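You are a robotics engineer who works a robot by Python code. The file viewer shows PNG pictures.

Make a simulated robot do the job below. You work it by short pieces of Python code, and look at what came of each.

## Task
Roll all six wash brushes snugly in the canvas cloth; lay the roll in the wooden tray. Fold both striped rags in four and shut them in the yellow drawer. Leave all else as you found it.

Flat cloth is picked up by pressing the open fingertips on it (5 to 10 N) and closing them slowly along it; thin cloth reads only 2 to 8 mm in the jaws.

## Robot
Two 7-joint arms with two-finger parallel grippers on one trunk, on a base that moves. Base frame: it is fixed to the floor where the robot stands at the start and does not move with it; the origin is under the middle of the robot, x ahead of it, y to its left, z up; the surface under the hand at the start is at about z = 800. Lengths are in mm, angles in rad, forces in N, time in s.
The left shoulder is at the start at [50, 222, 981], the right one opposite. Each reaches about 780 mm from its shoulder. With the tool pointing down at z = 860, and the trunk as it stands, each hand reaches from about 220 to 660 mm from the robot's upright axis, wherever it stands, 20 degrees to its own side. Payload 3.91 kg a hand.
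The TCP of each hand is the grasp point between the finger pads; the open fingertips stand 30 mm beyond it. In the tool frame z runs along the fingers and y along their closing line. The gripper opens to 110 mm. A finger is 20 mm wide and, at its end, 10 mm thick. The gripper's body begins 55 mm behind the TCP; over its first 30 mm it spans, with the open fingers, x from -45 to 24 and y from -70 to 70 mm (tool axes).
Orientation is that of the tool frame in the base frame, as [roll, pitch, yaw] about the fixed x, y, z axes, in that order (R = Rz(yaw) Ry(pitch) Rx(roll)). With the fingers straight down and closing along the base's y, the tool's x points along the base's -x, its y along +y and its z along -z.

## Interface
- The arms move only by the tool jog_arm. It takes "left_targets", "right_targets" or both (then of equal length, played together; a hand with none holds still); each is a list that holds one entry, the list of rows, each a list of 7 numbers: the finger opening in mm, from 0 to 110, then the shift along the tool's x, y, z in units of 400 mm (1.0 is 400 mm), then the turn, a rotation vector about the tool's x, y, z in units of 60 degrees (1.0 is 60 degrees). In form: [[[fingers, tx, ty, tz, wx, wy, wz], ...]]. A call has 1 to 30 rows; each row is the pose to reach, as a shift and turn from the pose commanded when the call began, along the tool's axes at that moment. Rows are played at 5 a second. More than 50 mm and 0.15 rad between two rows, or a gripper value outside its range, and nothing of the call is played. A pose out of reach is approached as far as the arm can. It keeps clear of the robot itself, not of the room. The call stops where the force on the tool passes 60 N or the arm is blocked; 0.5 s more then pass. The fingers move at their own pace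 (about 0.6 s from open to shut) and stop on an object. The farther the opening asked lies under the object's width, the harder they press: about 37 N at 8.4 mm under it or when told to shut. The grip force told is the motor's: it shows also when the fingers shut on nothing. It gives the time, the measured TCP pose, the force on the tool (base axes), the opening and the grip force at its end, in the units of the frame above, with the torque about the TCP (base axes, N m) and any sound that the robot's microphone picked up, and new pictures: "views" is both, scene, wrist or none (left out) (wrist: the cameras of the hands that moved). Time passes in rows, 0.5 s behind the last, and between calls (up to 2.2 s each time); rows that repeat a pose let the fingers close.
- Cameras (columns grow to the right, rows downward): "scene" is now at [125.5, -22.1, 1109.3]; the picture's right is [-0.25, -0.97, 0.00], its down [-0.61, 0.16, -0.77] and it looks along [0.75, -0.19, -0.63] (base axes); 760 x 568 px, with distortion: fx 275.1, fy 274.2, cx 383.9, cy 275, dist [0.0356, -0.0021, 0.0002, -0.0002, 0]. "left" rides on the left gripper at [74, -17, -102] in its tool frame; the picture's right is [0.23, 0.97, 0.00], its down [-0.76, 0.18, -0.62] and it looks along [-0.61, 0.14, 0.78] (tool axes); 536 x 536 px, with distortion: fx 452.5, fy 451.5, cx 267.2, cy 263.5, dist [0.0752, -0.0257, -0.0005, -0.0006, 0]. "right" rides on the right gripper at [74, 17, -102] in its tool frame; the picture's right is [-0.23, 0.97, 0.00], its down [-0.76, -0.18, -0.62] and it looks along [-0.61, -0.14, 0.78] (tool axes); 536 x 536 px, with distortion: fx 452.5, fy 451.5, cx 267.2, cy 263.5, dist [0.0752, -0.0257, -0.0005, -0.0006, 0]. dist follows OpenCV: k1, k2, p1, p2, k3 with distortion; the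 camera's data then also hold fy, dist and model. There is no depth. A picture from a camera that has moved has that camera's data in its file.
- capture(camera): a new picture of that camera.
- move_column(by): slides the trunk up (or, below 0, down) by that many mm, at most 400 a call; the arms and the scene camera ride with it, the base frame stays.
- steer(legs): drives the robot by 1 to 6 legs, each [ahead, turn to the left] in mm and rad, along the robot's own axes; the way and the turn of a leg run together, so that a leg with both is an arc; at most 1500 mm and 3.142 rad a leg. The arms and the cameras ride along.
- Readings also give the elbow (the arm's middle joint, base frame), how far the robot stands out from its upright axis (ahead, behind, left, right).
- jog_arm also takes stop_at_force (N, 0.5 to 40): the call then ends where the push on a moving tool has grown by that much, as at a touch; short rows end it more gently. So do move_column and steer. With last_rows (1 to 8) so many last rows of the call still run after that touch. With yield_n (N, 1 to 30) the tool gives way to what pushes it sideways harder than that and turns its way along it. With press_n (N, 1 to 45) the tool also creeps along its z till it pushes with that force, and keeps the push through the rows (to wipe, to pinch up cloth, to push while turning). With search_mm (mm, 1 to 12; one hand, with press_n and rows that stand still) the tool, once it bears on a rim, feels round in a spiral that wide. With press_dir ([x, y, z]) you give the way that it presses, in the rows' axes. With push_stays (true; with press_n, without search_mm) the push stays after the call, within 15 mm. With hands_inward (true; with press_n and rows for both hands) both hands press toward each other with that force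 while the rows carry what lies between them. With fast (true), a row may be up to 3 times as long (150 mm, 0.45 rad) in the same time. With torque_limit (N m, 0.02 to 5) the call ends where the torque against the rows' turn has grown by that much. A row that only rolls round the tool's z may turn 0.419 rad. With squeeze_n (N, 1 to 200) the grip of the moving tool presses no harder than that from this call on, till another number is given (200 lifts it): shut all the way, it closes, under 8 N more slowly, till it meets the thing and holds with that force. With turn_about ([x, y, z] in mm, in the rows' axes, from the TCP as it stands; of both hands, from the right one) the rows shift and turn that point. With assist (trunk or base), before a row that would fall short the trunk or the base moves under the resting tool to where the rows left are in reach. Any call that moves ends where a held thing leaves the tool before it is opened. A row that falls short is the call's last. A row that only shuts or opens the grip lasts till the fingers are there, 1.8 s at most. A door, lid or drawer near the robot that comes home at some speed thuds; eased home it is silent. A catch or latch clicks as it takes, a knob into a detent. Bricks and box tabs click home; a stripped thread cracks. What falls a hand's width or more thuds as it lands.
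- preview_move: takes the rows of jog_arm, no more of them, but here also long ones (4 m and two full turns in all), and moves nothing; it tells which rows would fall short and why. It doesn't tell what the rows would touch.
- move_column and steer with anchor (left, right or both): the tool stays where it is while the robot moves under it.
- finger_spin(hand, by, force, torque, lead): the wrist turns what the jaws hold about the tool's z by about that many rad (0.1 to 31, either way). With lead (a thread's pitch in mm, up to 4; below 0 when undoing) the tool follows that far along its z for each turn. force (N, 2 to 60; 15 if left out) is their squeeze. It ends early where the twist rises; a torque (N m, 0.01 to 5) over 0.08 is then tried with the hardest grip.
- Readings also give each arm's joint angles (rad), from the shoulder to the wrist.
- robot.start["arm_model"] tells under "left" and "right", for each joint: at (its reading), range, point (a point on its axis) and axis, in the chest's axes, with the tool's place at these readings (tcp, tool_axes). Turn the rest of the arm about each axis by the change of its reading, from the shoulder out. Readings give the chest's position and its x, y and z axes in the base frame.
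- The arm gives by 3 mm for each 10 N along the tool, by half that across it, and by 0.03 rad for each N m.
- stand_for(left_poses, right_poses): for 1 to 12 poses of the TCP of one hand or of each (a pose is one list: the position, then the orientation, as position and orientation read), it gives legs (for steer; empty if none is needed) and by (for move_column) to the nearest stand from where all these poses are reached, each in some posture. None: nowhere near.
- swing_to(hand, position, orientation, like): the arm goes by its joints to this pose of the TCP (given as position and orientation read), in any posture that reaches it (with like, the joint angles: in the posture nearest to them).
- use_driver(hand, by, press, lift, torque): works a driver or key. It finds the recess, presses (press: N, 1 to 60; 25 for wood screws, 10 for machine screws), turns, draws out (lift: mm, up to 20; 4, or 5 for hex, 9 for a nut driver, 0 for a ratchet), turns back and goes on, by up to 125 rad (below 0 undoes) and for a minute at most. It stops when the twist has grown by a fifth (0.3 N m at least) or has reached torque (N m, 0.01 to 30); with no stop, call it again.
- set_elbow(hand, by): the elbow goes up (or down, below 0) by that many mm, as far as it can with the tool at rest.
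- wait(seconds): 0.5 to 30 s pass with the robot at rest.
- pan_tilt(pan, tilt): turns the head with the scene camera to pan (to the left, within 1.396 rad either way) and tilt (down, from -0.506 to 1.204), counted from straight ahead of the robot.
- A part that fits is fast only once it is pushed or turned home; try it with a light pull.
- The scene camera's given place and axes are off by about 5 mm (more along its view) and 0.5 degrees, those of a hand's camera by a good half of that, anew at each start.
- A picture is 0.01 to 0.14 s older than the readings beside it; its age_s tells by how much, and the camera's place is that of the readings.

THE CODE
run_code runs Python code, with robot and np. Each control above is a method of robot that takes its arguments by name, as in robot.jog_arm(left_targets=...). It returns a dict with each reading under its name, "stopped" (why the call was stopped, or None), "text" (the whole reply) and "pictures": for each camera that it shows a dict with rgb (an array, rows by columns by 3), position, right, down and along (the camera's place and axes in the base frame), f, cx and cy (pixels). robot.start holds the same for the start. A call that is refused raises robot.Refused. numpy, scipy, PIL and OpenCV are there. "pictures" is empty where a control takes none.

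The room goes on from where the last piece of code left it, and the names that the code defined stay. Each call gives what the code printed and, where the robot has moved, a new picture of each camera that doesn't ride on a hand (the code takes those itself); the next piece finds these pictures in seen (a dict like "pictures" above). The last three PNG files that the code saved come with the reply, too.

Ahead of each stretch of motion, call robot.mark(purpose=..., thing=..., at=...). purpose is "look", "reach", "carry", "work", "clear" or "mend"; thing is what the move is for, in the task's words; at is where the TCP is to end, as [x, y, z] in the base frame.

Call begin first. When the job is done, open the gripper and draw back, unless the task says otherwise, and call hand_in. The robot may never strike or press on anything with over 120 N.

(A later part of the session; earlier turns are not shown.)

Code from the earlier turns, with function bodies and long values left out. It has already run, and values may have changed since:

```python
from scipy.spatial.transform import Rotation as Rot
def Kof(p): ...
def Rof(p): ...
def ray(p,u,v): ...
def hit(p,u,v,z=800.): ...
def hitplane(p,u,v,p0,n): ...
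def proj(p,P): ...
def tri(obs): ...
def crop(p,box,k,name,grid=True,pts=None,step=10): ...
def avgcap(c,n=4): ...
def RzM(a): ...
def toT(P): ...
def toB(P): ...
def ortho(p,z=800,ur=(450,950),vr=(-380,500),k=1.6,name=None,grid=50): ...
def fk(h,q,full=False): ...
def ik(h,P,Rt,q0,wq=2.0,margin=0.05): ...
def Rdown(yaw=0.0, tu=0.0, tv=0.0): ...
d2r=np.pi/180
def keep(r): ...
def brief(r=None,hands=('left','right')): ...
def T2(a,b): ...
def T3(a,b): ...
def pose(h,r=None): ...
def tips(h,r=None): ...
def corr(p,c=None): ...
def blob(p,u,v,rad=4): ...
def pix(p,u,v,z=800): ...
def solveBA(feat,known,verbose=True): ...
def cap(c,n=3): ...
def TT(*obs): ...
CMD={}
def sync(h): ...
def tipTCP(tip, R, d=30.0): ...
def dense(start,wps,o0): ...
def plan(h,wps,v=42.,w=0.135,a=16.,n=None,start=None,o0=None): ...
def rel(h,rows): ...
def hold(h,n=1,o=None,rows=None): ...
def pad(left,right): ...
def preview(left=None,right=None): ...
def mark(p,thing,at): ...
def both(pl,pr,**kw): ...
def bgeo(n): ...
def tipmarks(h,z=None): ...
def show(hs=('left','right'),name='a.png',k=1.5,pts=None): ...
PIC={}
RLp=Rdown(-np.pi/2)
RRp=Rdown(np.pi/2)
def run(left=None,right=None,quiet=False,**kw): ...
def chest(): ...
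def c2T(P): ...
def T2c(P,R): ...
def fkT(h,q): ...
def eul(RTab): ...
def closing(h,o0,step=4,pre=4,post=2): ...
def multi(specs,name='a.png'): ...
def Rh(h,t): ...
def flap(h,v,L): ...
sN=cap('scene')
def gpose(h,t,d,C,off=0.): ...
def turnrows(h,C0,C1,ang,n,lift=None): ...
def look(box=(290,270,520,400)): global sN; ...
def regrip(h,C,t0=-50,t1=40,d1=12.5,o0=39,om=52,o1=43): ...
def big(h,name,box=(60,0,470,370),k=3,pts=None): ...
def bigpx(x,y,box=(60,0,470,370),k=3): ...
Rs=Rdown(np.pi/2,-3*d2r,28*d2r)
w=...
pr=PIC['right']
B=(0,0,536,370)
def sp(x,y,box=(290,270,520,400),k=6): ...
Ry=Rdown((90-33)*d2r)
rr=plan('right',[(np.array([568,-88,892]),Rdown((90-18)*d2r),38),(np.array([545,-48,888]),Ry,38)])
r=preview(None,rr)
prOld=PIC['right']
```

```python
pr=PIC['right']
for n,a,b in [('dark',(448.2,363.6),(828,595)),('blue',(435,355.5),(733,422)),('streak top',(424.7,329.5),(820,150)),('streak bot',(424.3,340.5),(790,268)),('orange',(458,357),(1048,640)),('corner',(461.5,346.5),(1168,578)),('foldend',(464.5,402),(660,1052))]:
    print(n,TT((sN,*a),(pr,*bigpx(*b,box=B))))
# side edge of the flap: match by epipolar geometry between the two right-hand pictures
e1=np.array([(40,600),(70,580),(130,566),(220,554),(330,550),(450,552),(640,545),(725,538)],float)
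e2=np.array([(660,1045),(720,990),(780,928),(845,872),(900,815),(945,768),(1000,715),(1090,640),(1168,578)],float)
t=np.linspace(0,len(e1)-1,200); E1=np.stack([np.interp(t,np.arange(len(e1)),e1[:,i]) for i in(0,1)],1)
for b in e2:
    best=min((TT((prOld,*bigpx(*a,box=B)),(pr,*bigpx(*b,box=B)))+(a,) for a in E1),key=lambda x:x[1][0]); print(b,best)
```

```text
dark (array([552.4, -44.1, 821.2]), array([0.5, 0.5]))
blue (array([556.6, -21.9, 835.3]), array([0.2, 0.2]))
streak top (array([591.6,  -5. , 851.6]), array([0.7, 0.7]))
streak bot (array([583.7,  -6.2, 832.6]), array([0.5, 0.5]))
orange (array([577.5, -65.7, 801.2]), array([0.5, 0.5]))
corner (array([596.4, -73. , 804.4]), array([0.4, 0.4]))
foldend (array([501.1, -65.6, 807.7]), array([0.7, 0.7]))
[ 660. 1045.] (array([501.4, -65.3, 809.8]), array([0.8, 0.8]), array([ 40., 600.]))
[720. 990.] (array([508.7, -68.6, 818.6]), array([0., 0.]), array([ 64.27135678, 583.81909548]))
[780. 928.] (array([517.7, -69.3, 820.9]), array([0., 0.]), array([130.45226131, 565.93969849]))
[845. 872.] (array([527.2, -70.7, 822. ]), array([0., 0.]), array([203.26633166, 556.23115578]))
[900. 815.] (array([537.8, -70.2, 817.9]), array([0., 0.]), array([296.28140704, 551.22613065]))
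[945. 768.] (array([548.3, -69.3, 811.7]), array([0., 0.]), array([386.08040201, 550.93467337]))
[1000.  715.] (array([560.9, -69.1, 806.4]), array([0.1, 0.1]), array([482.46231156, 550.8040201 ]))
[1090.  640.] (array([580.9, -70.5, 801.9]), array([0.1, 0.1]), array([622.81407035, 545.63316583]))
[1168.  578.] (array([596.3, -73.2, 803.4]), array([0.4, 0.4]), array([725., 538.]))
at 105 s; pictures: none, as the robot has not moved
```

```python
sync('right')
Ry=Rdown((90-31)*d2r); Pg=np.array([545.5,-28,853.5])
mark('mend','canvas cloth',Pg)
rr=plan('right',[(np.array([545.5,-30,874]),Ry,35),(Pg,Ry,35)],v=14,a=8)
run(None,rr,quiet=True)
run(None,[(Pg,Ry,float(o)) for o in(28,21,14,7,0,0)],squeeze_n=15)
look((330,300,520,420))
```

```text
t 113.9 stopped None base [205.0, -13.5, -0.263] chest z 1101.4 {}
  right T [545.8 -28.  853.3] w 1.9 gf 20.9 F [-0.6 -0.8  0.7] q [ 1.6   0.5  -1.81  2.04  1.49 -1.36  0.52]
at 114 s; pictures: scene, a.png, b.png
```

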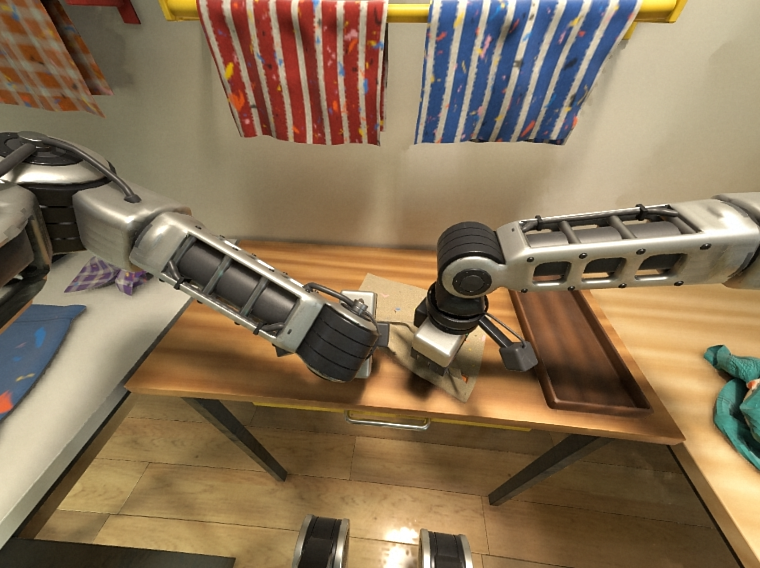

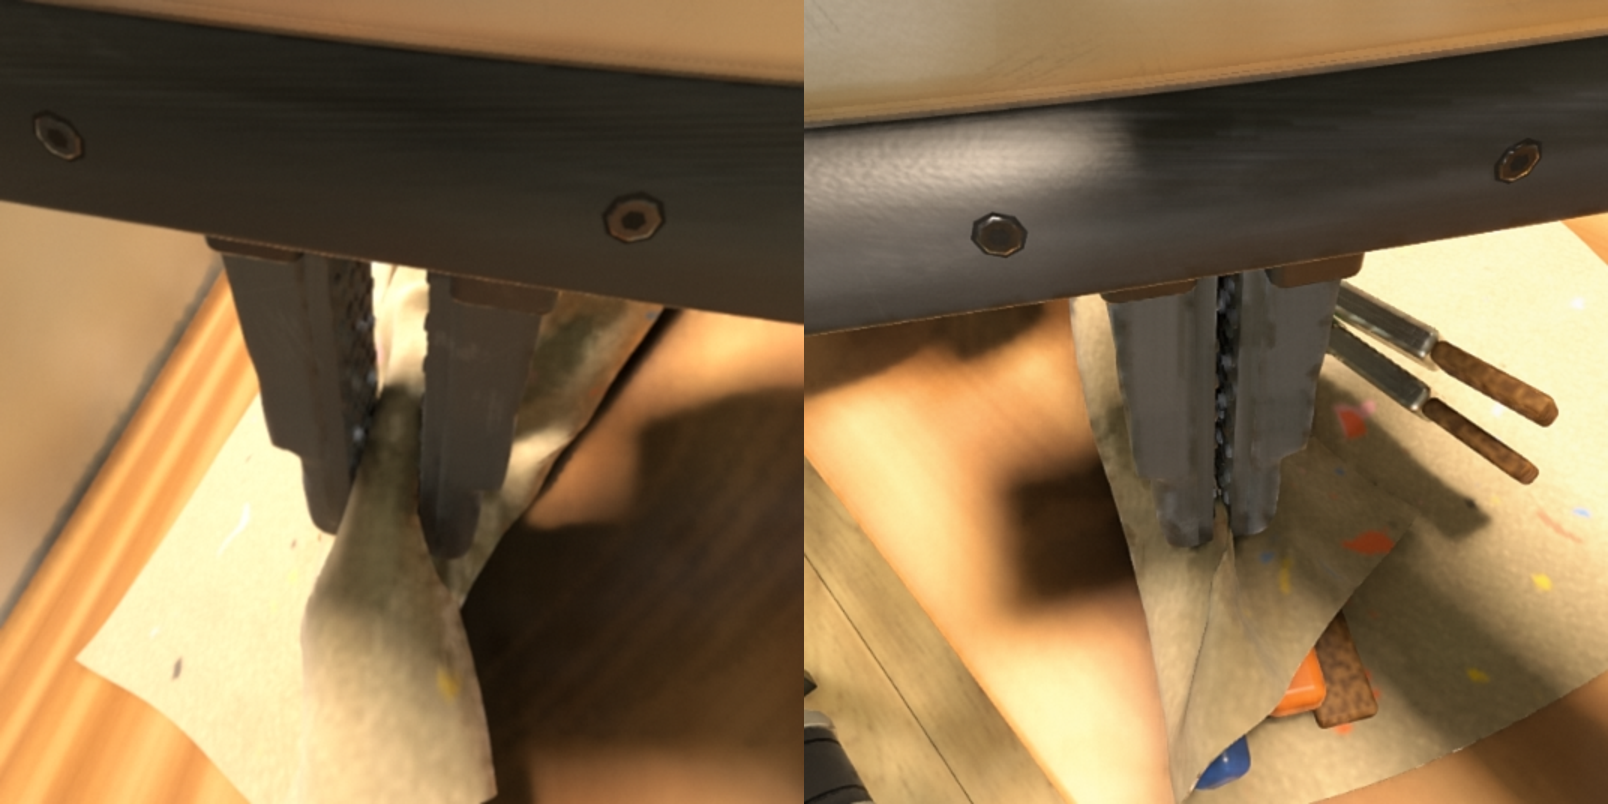

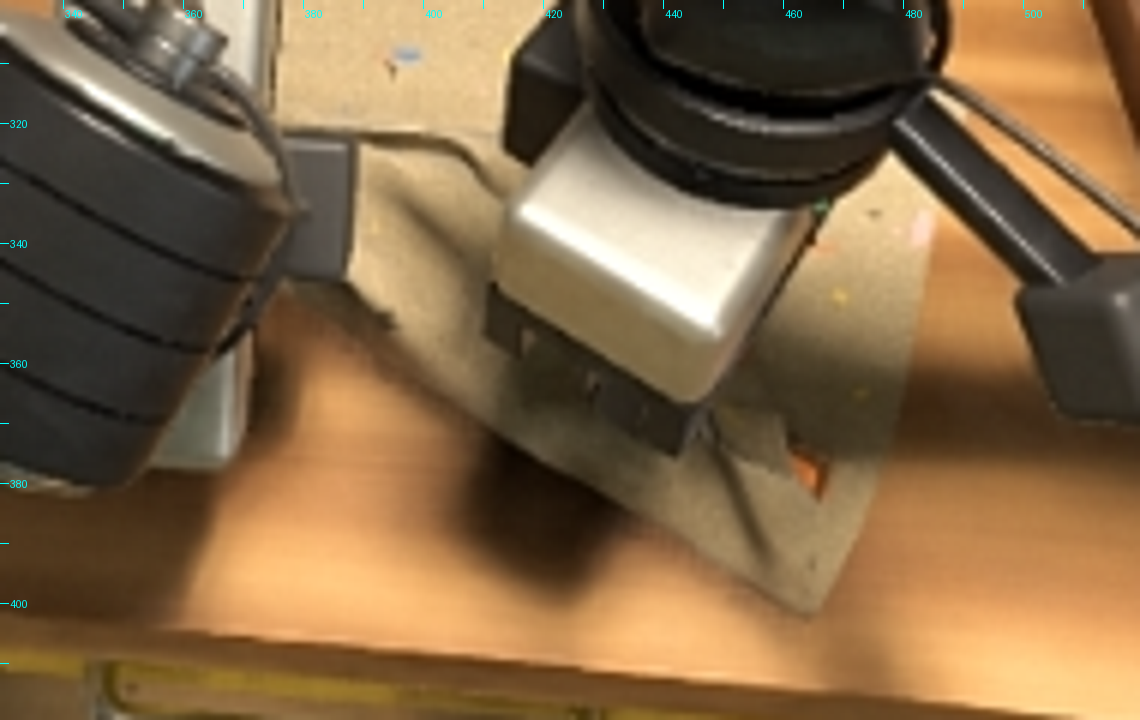

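```python
sync('right'); sync('left')
P0,R0=CMD['left']; tip=P0+R0[:,2]*30; print(tip)
R1=Rot.from_rotvec([6.5*d2r,0,0]).as_matrix()@Rh('left',28)
tip1=tip+np.array([1,0,-2.])
rl=plan('left',[(tipTCP(tip1,R1),R1,0)],v=10,w=0.06,a=5)
Pr,Rr=CMD['right']
rr=plan('right',[(Pr+[-2,-4,24],Rr,0)],v=8,n=len(rl))
mark('mend','red and green wash brushes',rl[-1][0])
r=preview(rl,rr)
if 'every row' in r['text']: run(rl,rr)
look((330,300,520,420))
```

```text
[613.52142157  95.07882577 822.65085321]
6 rows: every row is in reach
t 115.6 stopped None base [205.0, -13.5, -0.263] chest z 1101.4 {}
  left T [600.3  91.9 847.7] w 11.5 gf 13.2 F [ 0.8 -1.1  4.1] q [ 1.62  0.35 -1.94  2.07  0.98 -1.45  0.25]
  right T [544.  -31.5 877.5] w 1.9 gf 21.0 F [-0.6  0.3 -1.1] q [ 1.64  0.52 -1.76  2.07  1.54 -1.4   0.52]
at 116 s; pictures: scene, a.png, b.png
```

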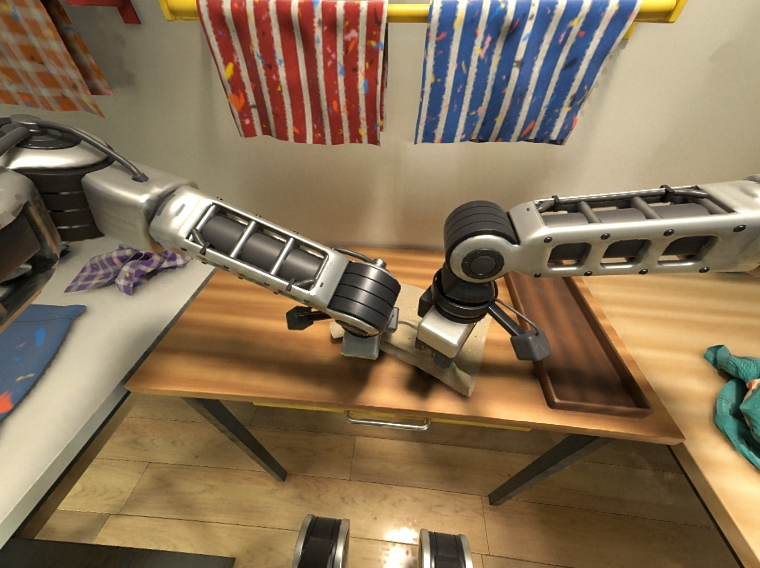

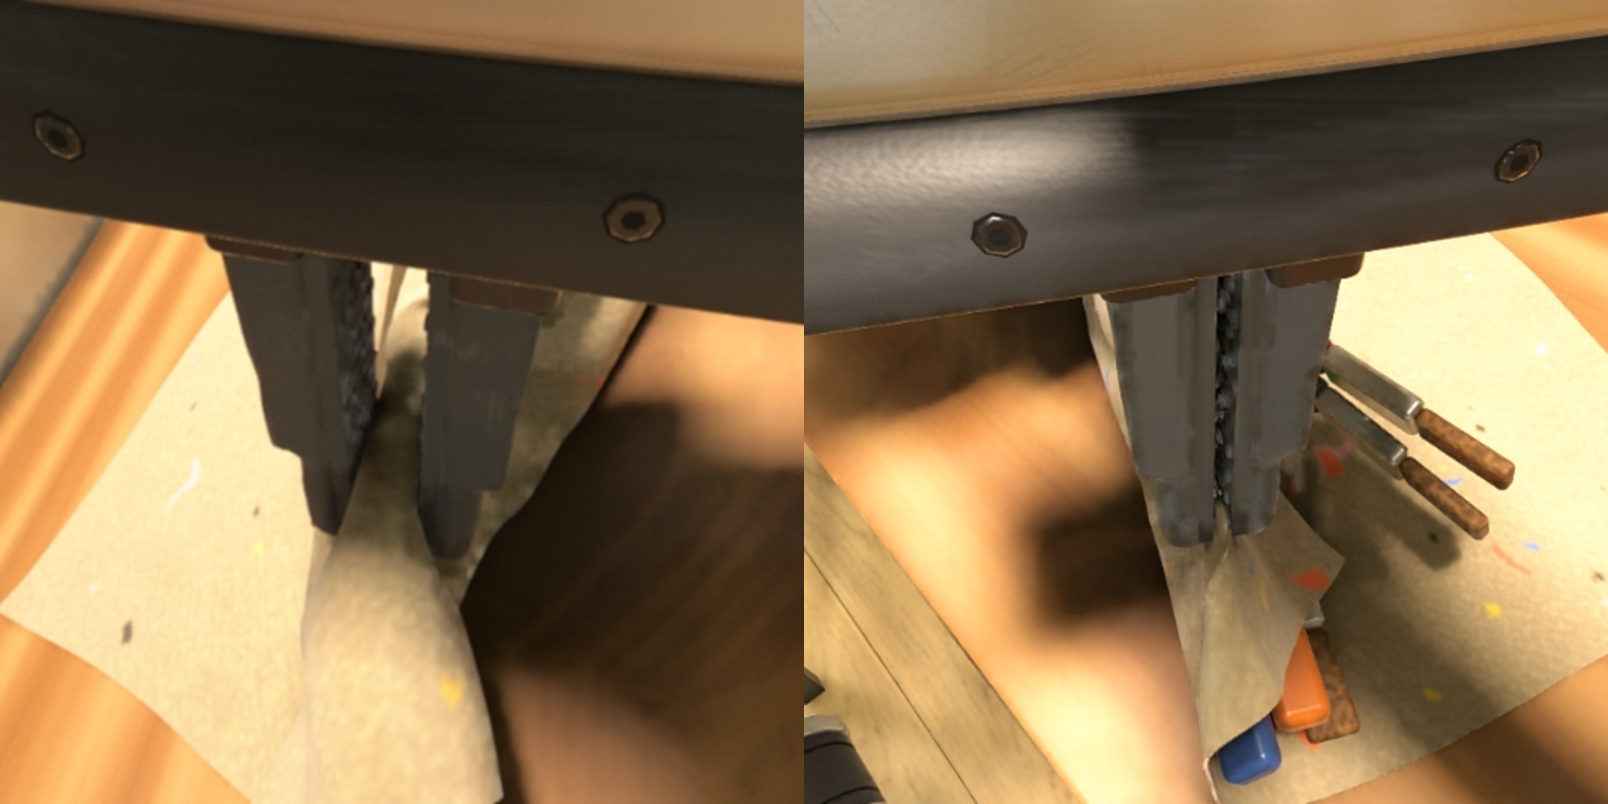

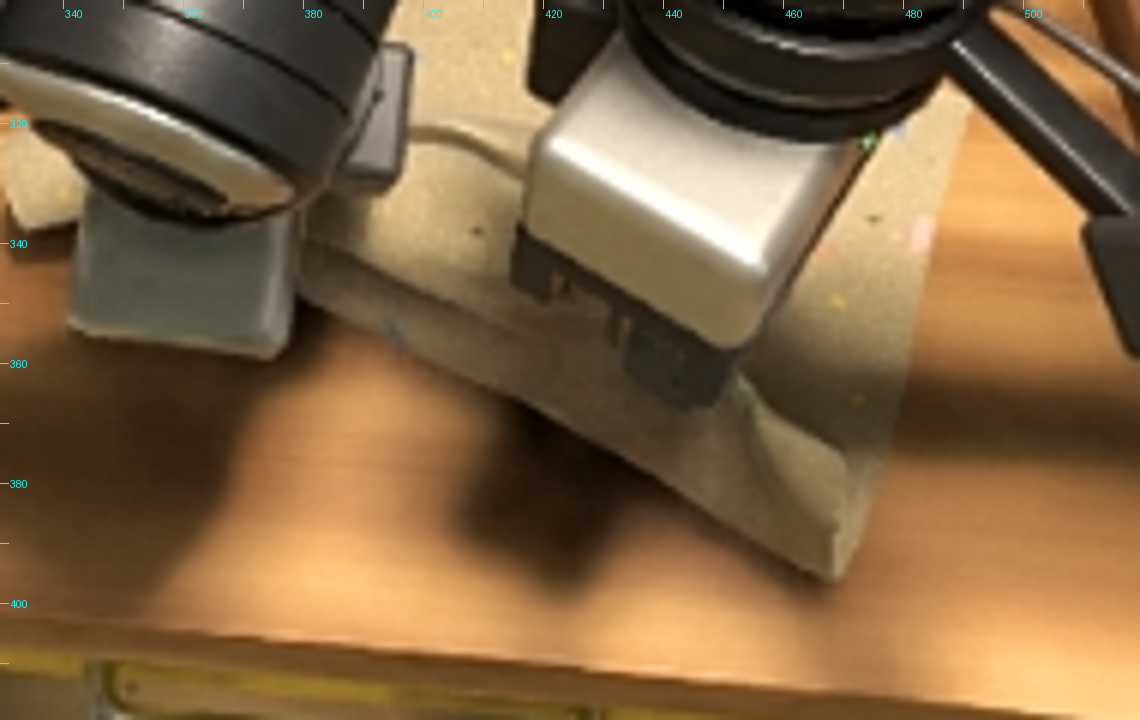

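```python
sync('left'); P0,R0=CMD['left']; ydir=np.array([np.cos(28*d2r),0,np.sin(28*d2r)])
rl=[(P0+ydir*3+[0,0,1],R0,18),(P0+ydir*6+[0,0,1],R0,24),(P0+ydir*8+[0,0,2],R0,30),(P0+ydir*8+[0,0,2],R0,30)]
rl+=plan('left',[(tipTCP((612,97,845),Rh('left',18)),Rh('left',18),44),(np.array([612,150,885]),RLp,44)],start=rl[-1][:2],v=22,a=8)
mark('mend','canvas cloth',rl[-1][0])
r=preview(rl)
if 'every row' in r['text']: run(rl)
look((300,280,520,420))
```

```text
11 rows: every row is in reach
t 118.1 stopped None base [205.0, -13.5, -0.263] chest z 1098.3 {}
  left T [612.2 149.6 884.3] w 44.3 gf 0.0 F [ 1.3 -2.3 -0.8] q [ 1.68  0.6  -1.78  1.87  1.61 -1.41 -0.31]
at 118 s; pictures: scene, a.png, b.png
```

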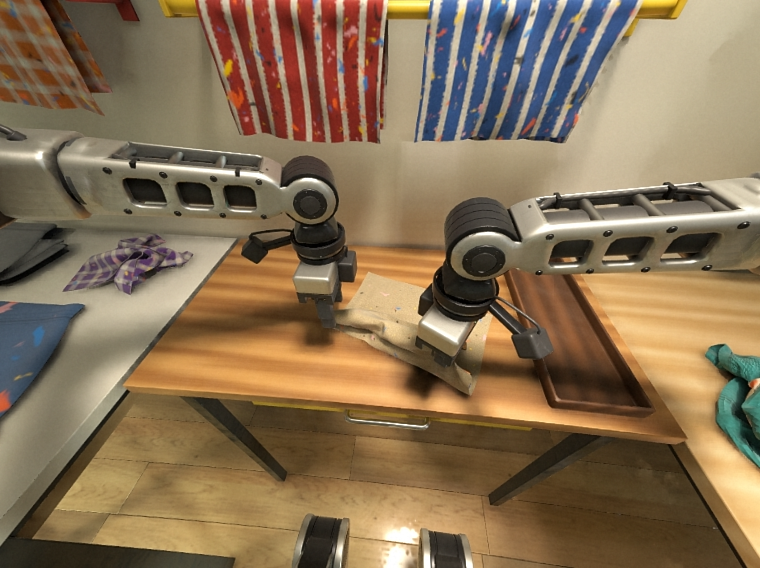

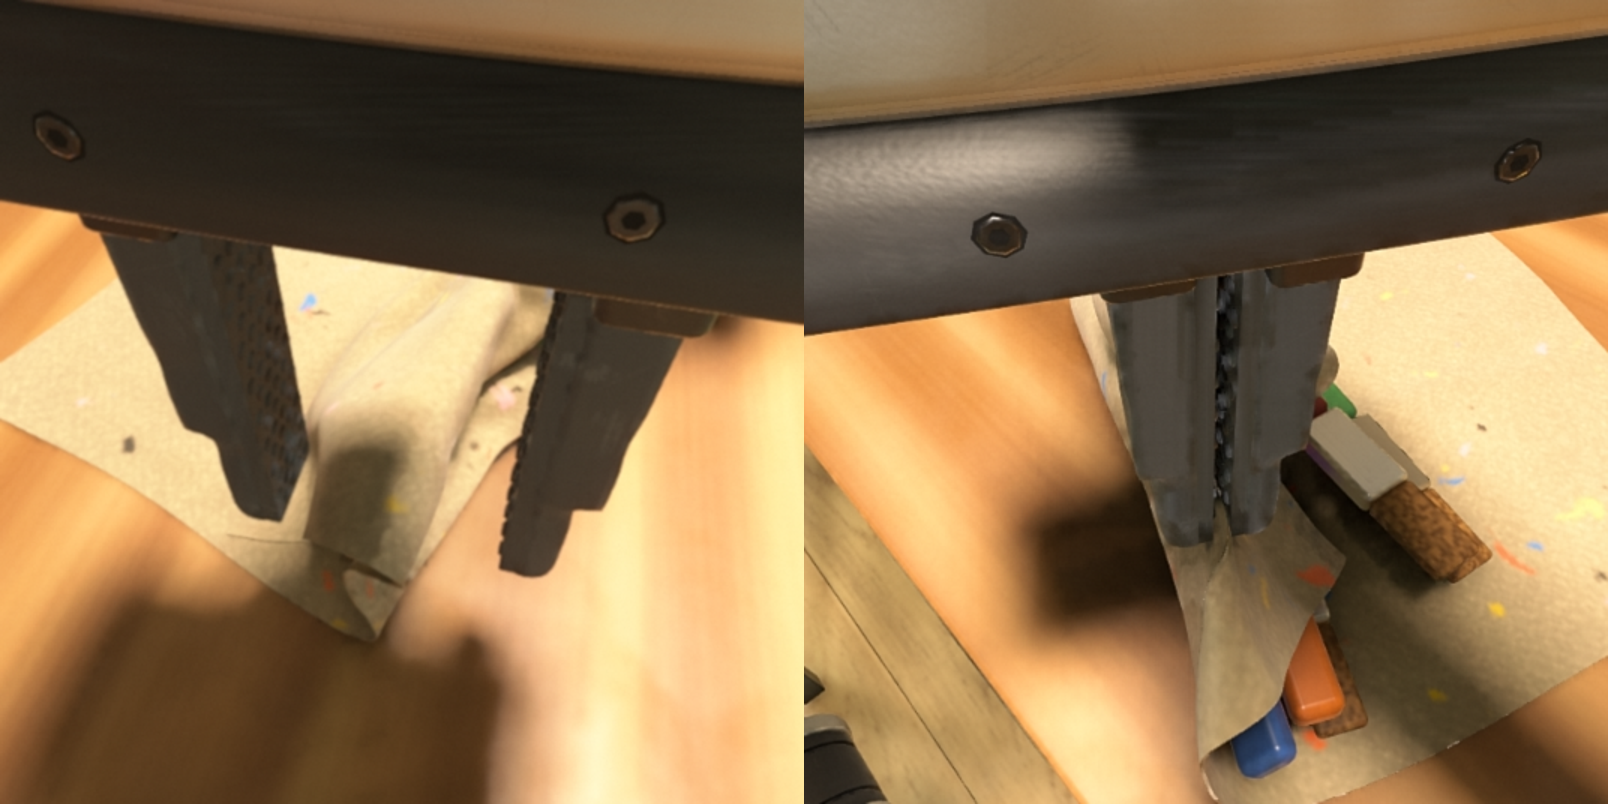

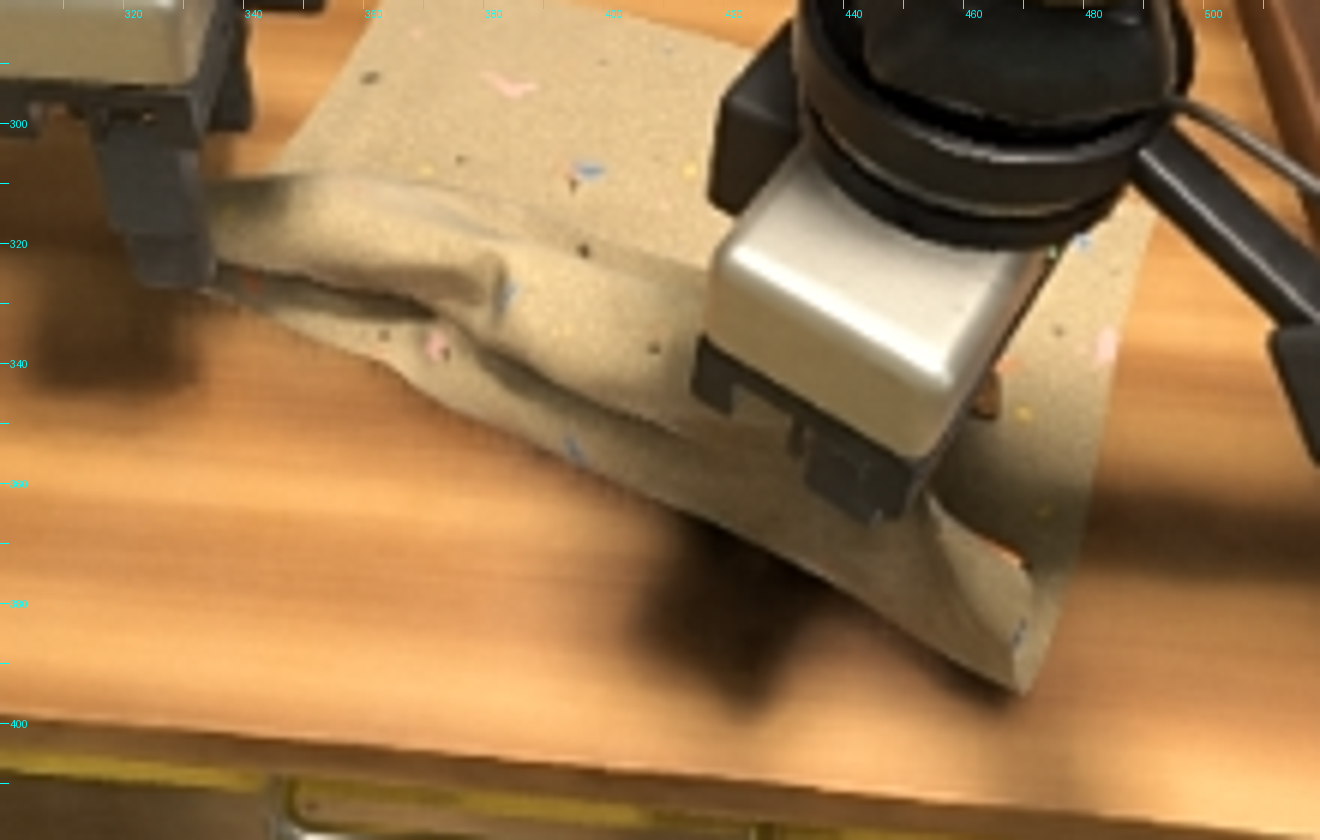

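```python
pl=PIC['left']
def shpx(x,y,k=1.5): return (535.5-(x+.5)/k,535.5-(y+.5)/k)
def sp2(x,y): return sp(x,y,box=(300,280,520,420))
for n,a,b in [('pink',(436,346),(505,398)),('dark',(384,335),(474,445)),('red dash',(254,284),(370,590)),('blue streak',(505,293),(522,295))]:
    print(n,TT((sN,*sp2(*a)),(pl,*shpx(*b))))
for z in(815,825,835,845):
    print(z,'left cam far/near/endfar/endnear',[toT(hit(pl,*shpx(*b),z)).round()[:2] for b in[(312,490),(438,490),(307,540),(403,584),(395,505)]],'scene top/bottom',[toT(hit(sN,*sp2(*a),z)).round()[:2] for a in[(240,178),(240,265)]])
big('left','a.png',box=(150,60,420,300),k=5)
```

```text
pink (array([594.2,  81.4, 814.4]), array([0.3, 0.3]))
dark (array([600.8,  97.6, 808.4]), array([0.1, 0.1]))
red dash (array([623.6, 143.7, 794.3]), array([1.9, 1.9]))
blue streak (array([595.2,  61.8, 840.8]), array([0.6, 0.6]))
815 left cam far/near/endfar/endnear [array([643., 129.]), array([608., 120.]), array([639., 144.]), array([611., 150.]), array([619., 128.])] scene top/bottom [array([650., 150.]), array([617., 143.])]
825 left cam far/near/endfar/endnear [array([640., 134.]), array([607., 126.]), array([637., 148.]), array([610., 154.]), array([617., 133.])] scene top/bottom [array([642., 147.]), array([610., 141.])]
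835 left cam far/near/endfar/endnear [array([637., 140.]), array([606., 132.]), array([634., 153.]), array([609., 159.]), array([616., 139.])] scene top/bottom [array([634., 145.]), array([603., 138.])]
845 left cam far/near/endfar/endnear [array([634., 145.]), array([606., 138.]), array([631., 158.]), array([608., 163.]), array([615., 145.])] scene top/bottom [array([626., 142.]), array([596., 135.])]
at 118 s; pictures: a.png
```

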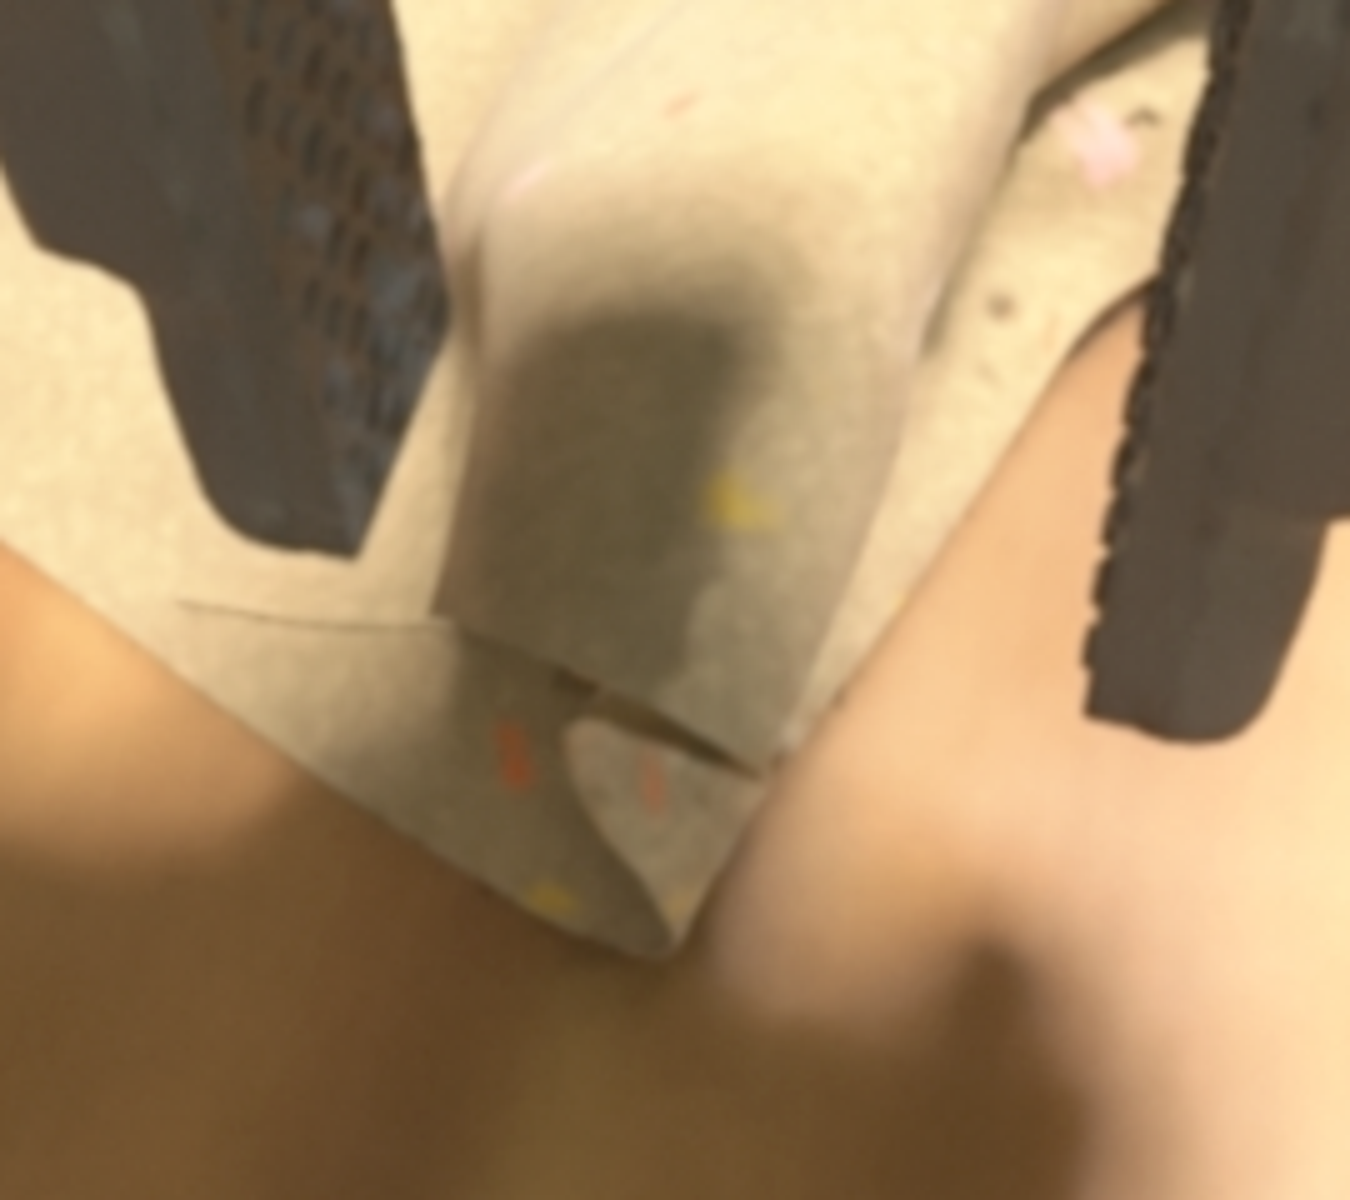

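```python
sync('left')
Rl=Rdown(-98*d2r); Pg=np.array([623,145,855.])
mark('mend','canvas cloth',Pg)
rl=plan('left',[(np.array([622.5,146,876]),Rl,44),(Pg,Rl,44)],v=14,a=8)
run(rl,quiet=True)
run([(Pg,Rl,float(o)) for o in(35,26,17,8,0,0)],squeeze_n=15)
look((300,280,520,420))
```

```text
t 127.2 stopped None base [205.0, -13.5, -0.263] chest z 1098.3 {}
  left T [623.3 145.6 854.9] w 1.9 gf 36.7 F [ 0.9 -0.2  2.1] q [ 1.61  0.56 -1.8   1.8   1.56 -1.37 -0.47]
at 127 s; pictures: scene, a.png, b.png
```

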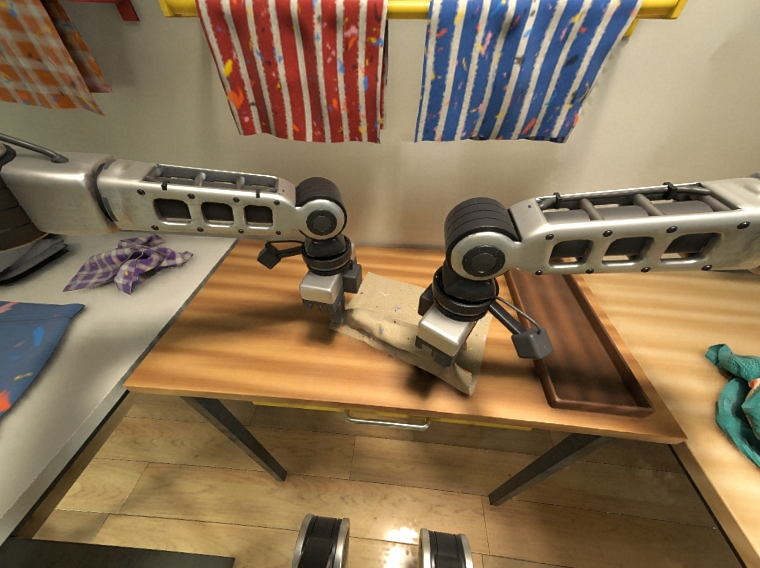

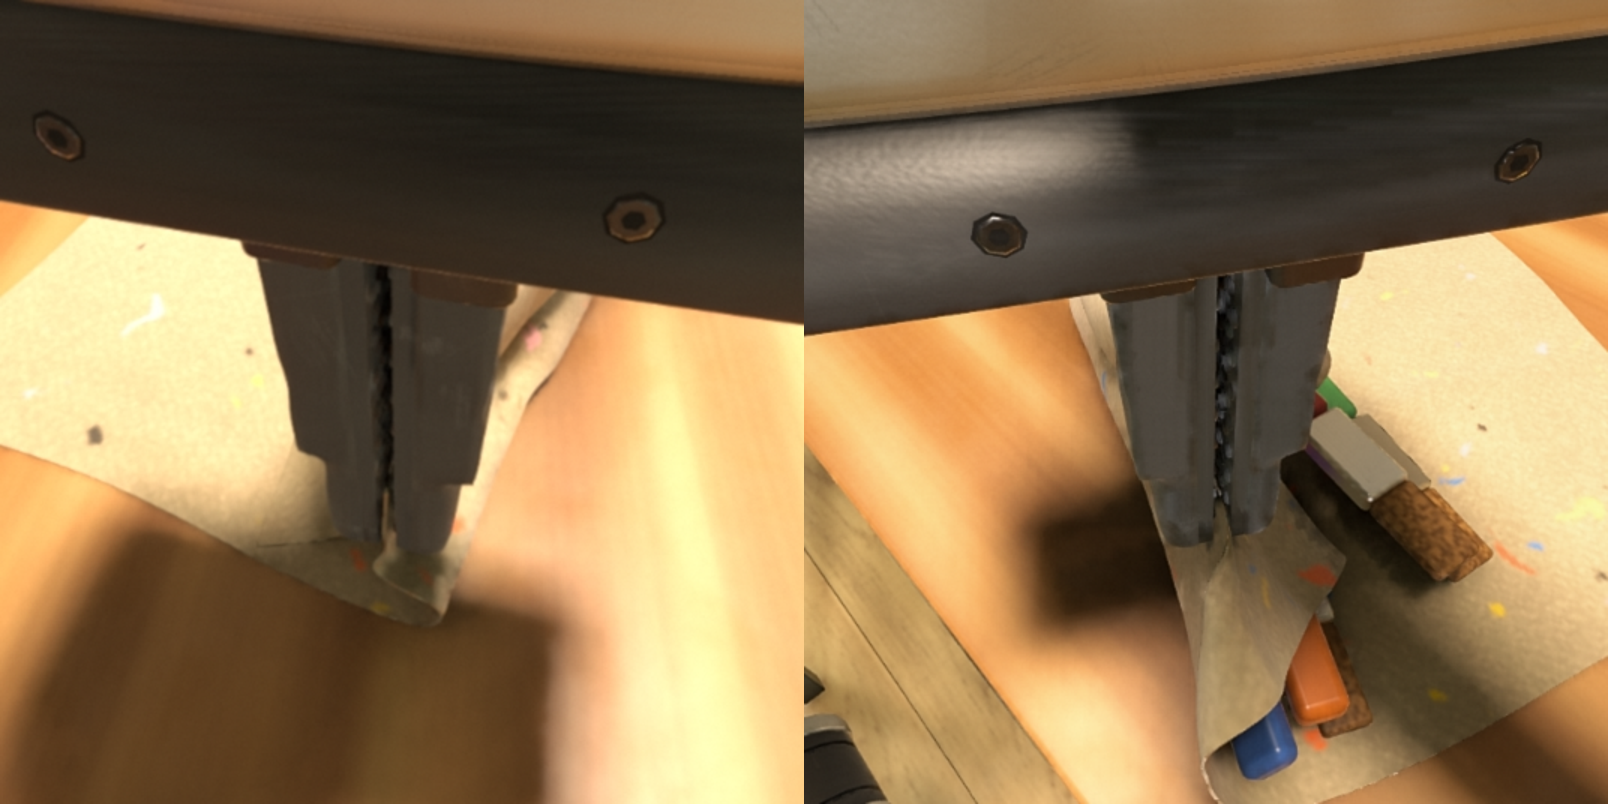

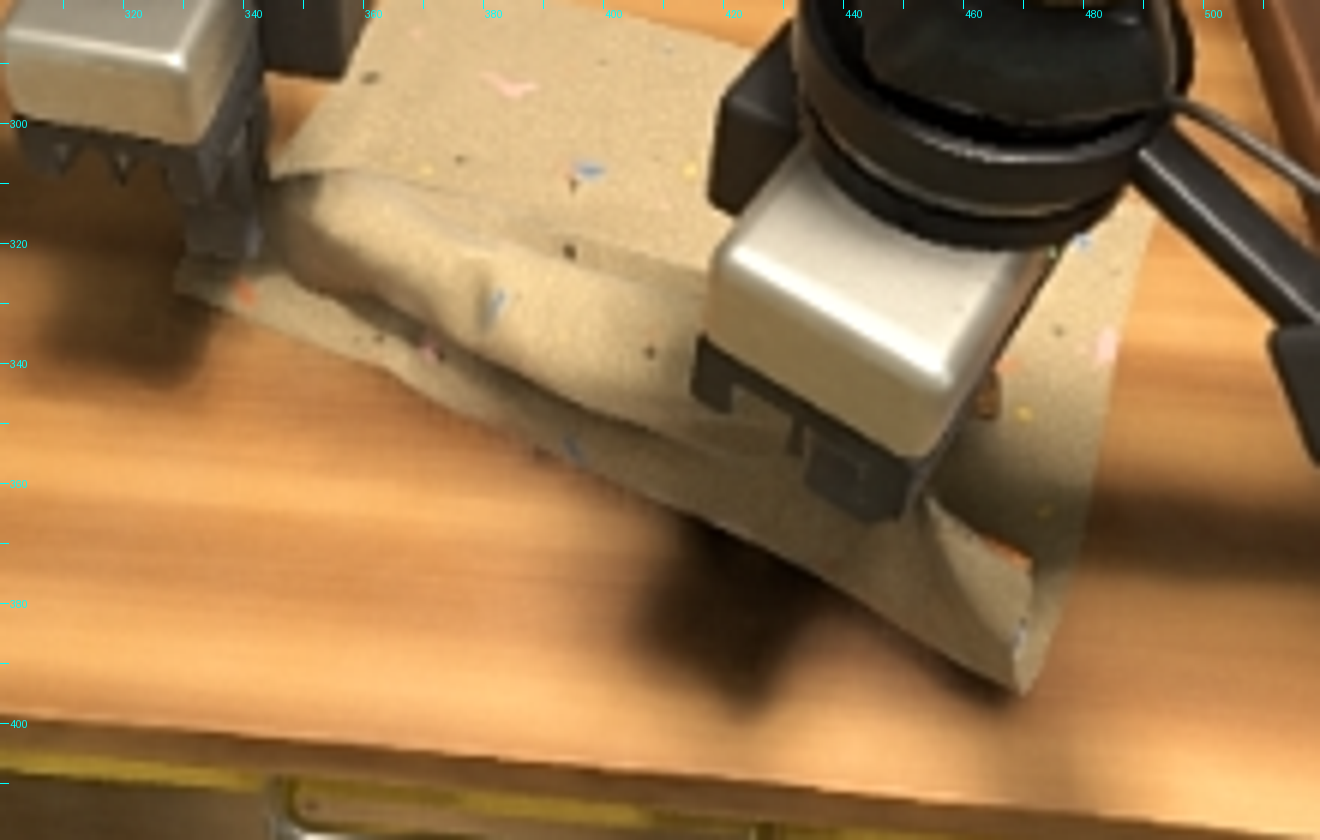

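```python
sync('left');sync('right')
Rl=Rdown(-100*d2r); Rr=Rdown((90-20)*d2r)
rl,rr=both([(np.array([627,147,892.]),Rl,0)],[(np.array([588,-43,908.]),Rr,0)],v=7,a=4,w=0.04)
mark('mend','wash brushes in the canvas cloth',rl[-1][0])
r=preview(rl,rr)
if 'every row' in r['text']: run(rl,rr)
look((300,260,520,420))
```

```text
9 rows: every row is in reach
t 129.3 stopped None base [205.0, -13.5, -0.263] chest z 1100.6 {}
  left T [626.6 147.  891.7] w 2.2 gf 15.7 F [ 1.1 -0.6 -2. ] q [ 1.66  0.58 -1.75  1.81  1.62 -1.43 -0.52]
  right T [587.7 -43.3 908. ] w 1.9 gf 20.5 F [-0.1 -0.9  0. ] q [ 1.7   0.54 -1.72  1.93  1.64 -1.45  0.14]
at 129 s; pictures: scene, a.png, b.png
```

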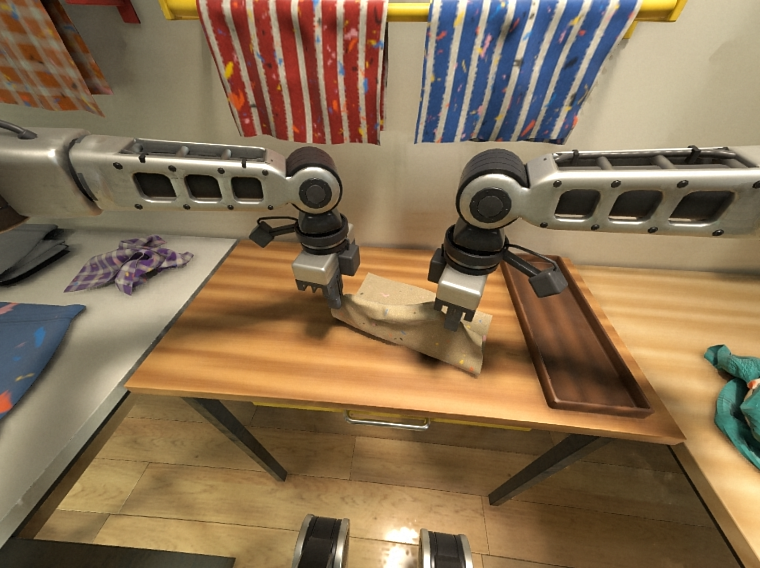

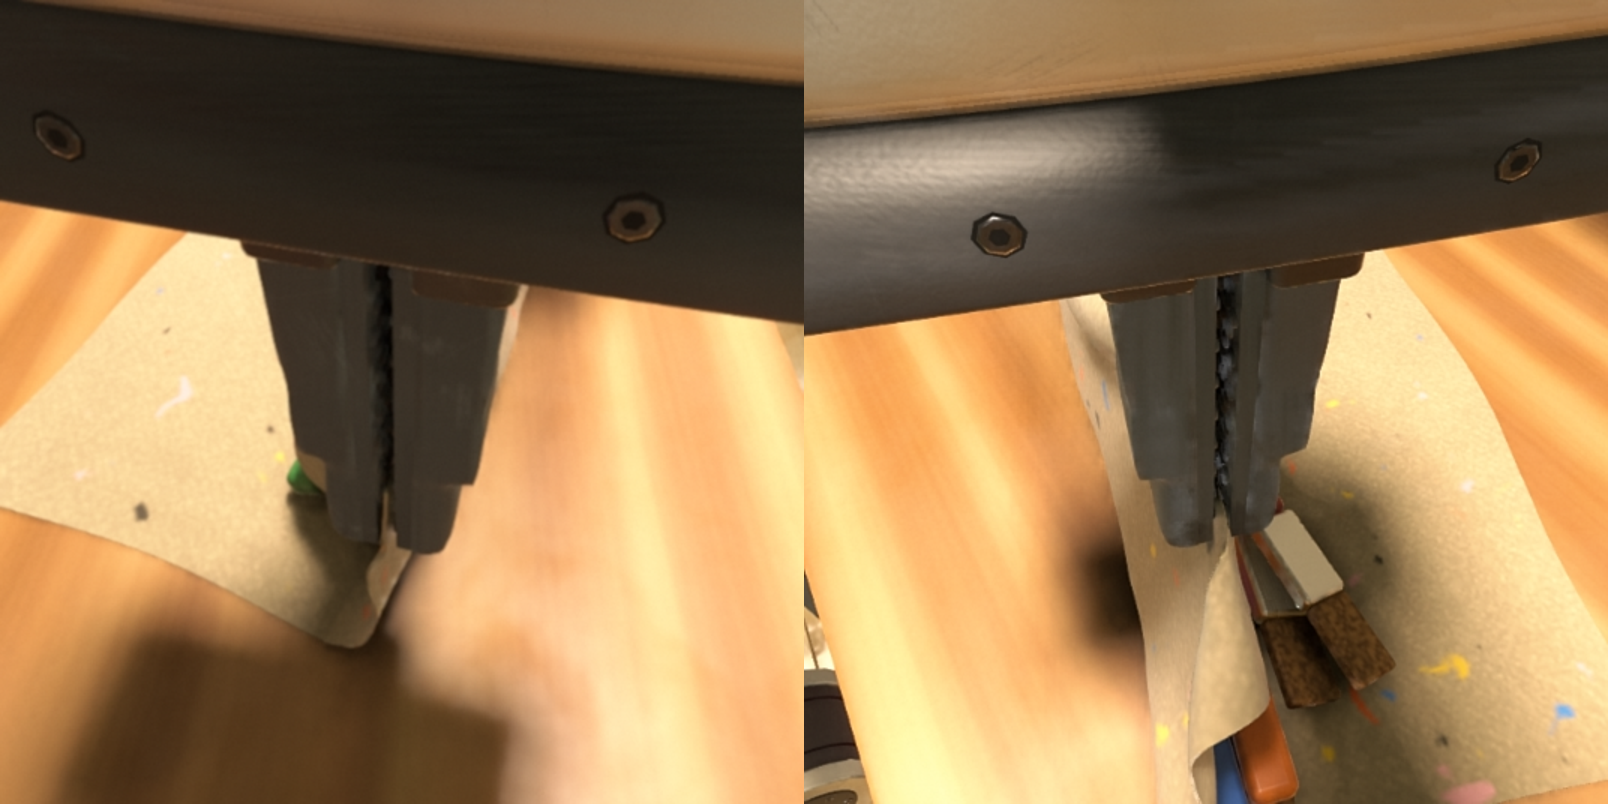

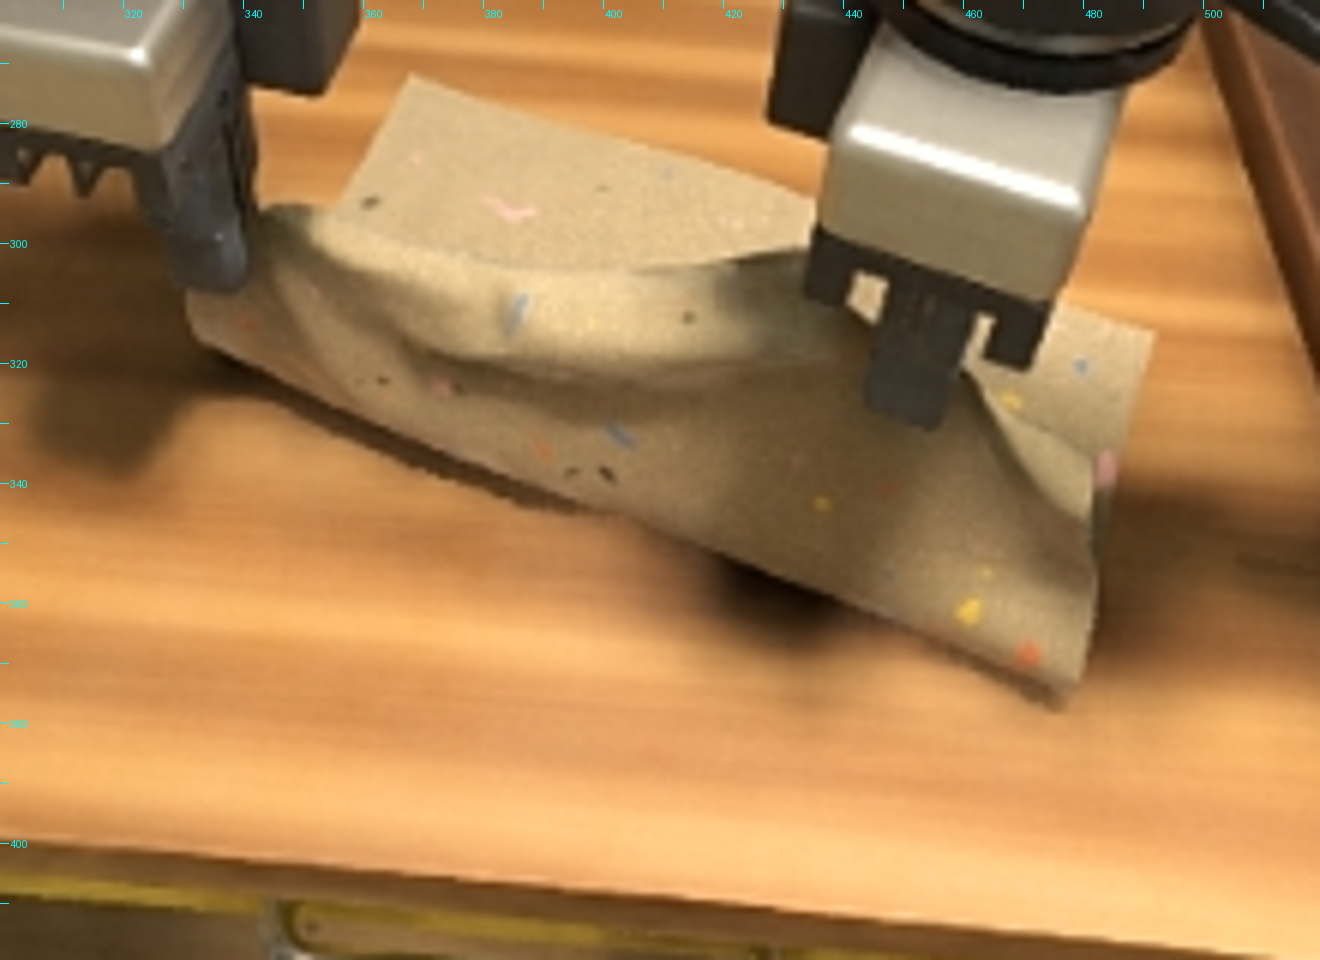

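```python
for uv in[(335,319),(365,333),(400,345),(440,360),(476,377.5)]: print(uv,toT(hit(sN,*uv,805)).round())
for uv in[(368,271.5),(492,314.5)]: print(uv,toT(hit(sN,*uv,801)).round())
pr=PIC['right']
for n,b,z in[('orange end',(1272-804,792),820),('red tip',(1372-804,675),815),('green tip',(1315-804,703),806)]: print(n,toT(hit(pr,*shpx(*b),z)).round())
print('green end',toT(hit(PIC['left'],*shpx(300,480),812)).round())
```

```text
(335, 319) [636. 157. 805.]
(365, 333) [610.  97. 805.]
(400, 345) [591.  33. 805.]
(440, 360) [569. -35. 805.]
(476, 377.5) [544. -89. 805.]
(368, 271.5) [778. 113. 801.]
(492, 314.5) [ 678. -141.  801.]
orange end [575. -90. 820.]
red tip [616. -82. 815.]
green tip [600. -78. 806.]
green end [659. 110. 812.]
at 129 s; pictures: none, as the robot has not moved
```

```python
sync('left');sync('right')
nrm=np.array([0.93,-0.367,0]); Rl=Rdown(-108*d2r); Rr=Rdown((90-20)*d2r)
def arc(foot,L,R,angs): return [(np.array([*foot,803.])-nrm*L*np.cos(a*d2r)+[0,0,L*np.sin(a*d2r)+30],R,0) for a in angs]
rl,rr=both(arc((630,147),58,Rl,(65,38,6)),arc((565,-45),74,Rr,(72,40,5)),v=12,a=5)
print(rl[-1][0],rr[-1][0])
mark('mend','canvas cloth',rl[-1][0])
r=preview(rl,rr)
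if 'every row' in r['text']: run(rl,rr)
look((300,260,520,420))
```

```text
[576.35548896 168.16939306 839.06265087] [496.44188088 -17.94534439 839.44952496]
13 rows: every row is in reach
t 132.3 stopped None base [205.0, -13.5, -0.263] chest z 1096.0 {}
  left T [576.8 168.2 838.9] w 2.2 gf 15.8 F [ 1.5 -1.3  1.7] q [ 1.59  0.69 -1.83  2.02  1.48 -1.34 -0.55]
  right T [496.6 -17.1 839.2] w 1.9 gf 21.5 F [-0.2  0.8  0.2] q [ 1.59  0.46 -1.84  2.18  1.43 -1.35  0.52]
at 132 s; pictures: scene, a.png, b.png
```

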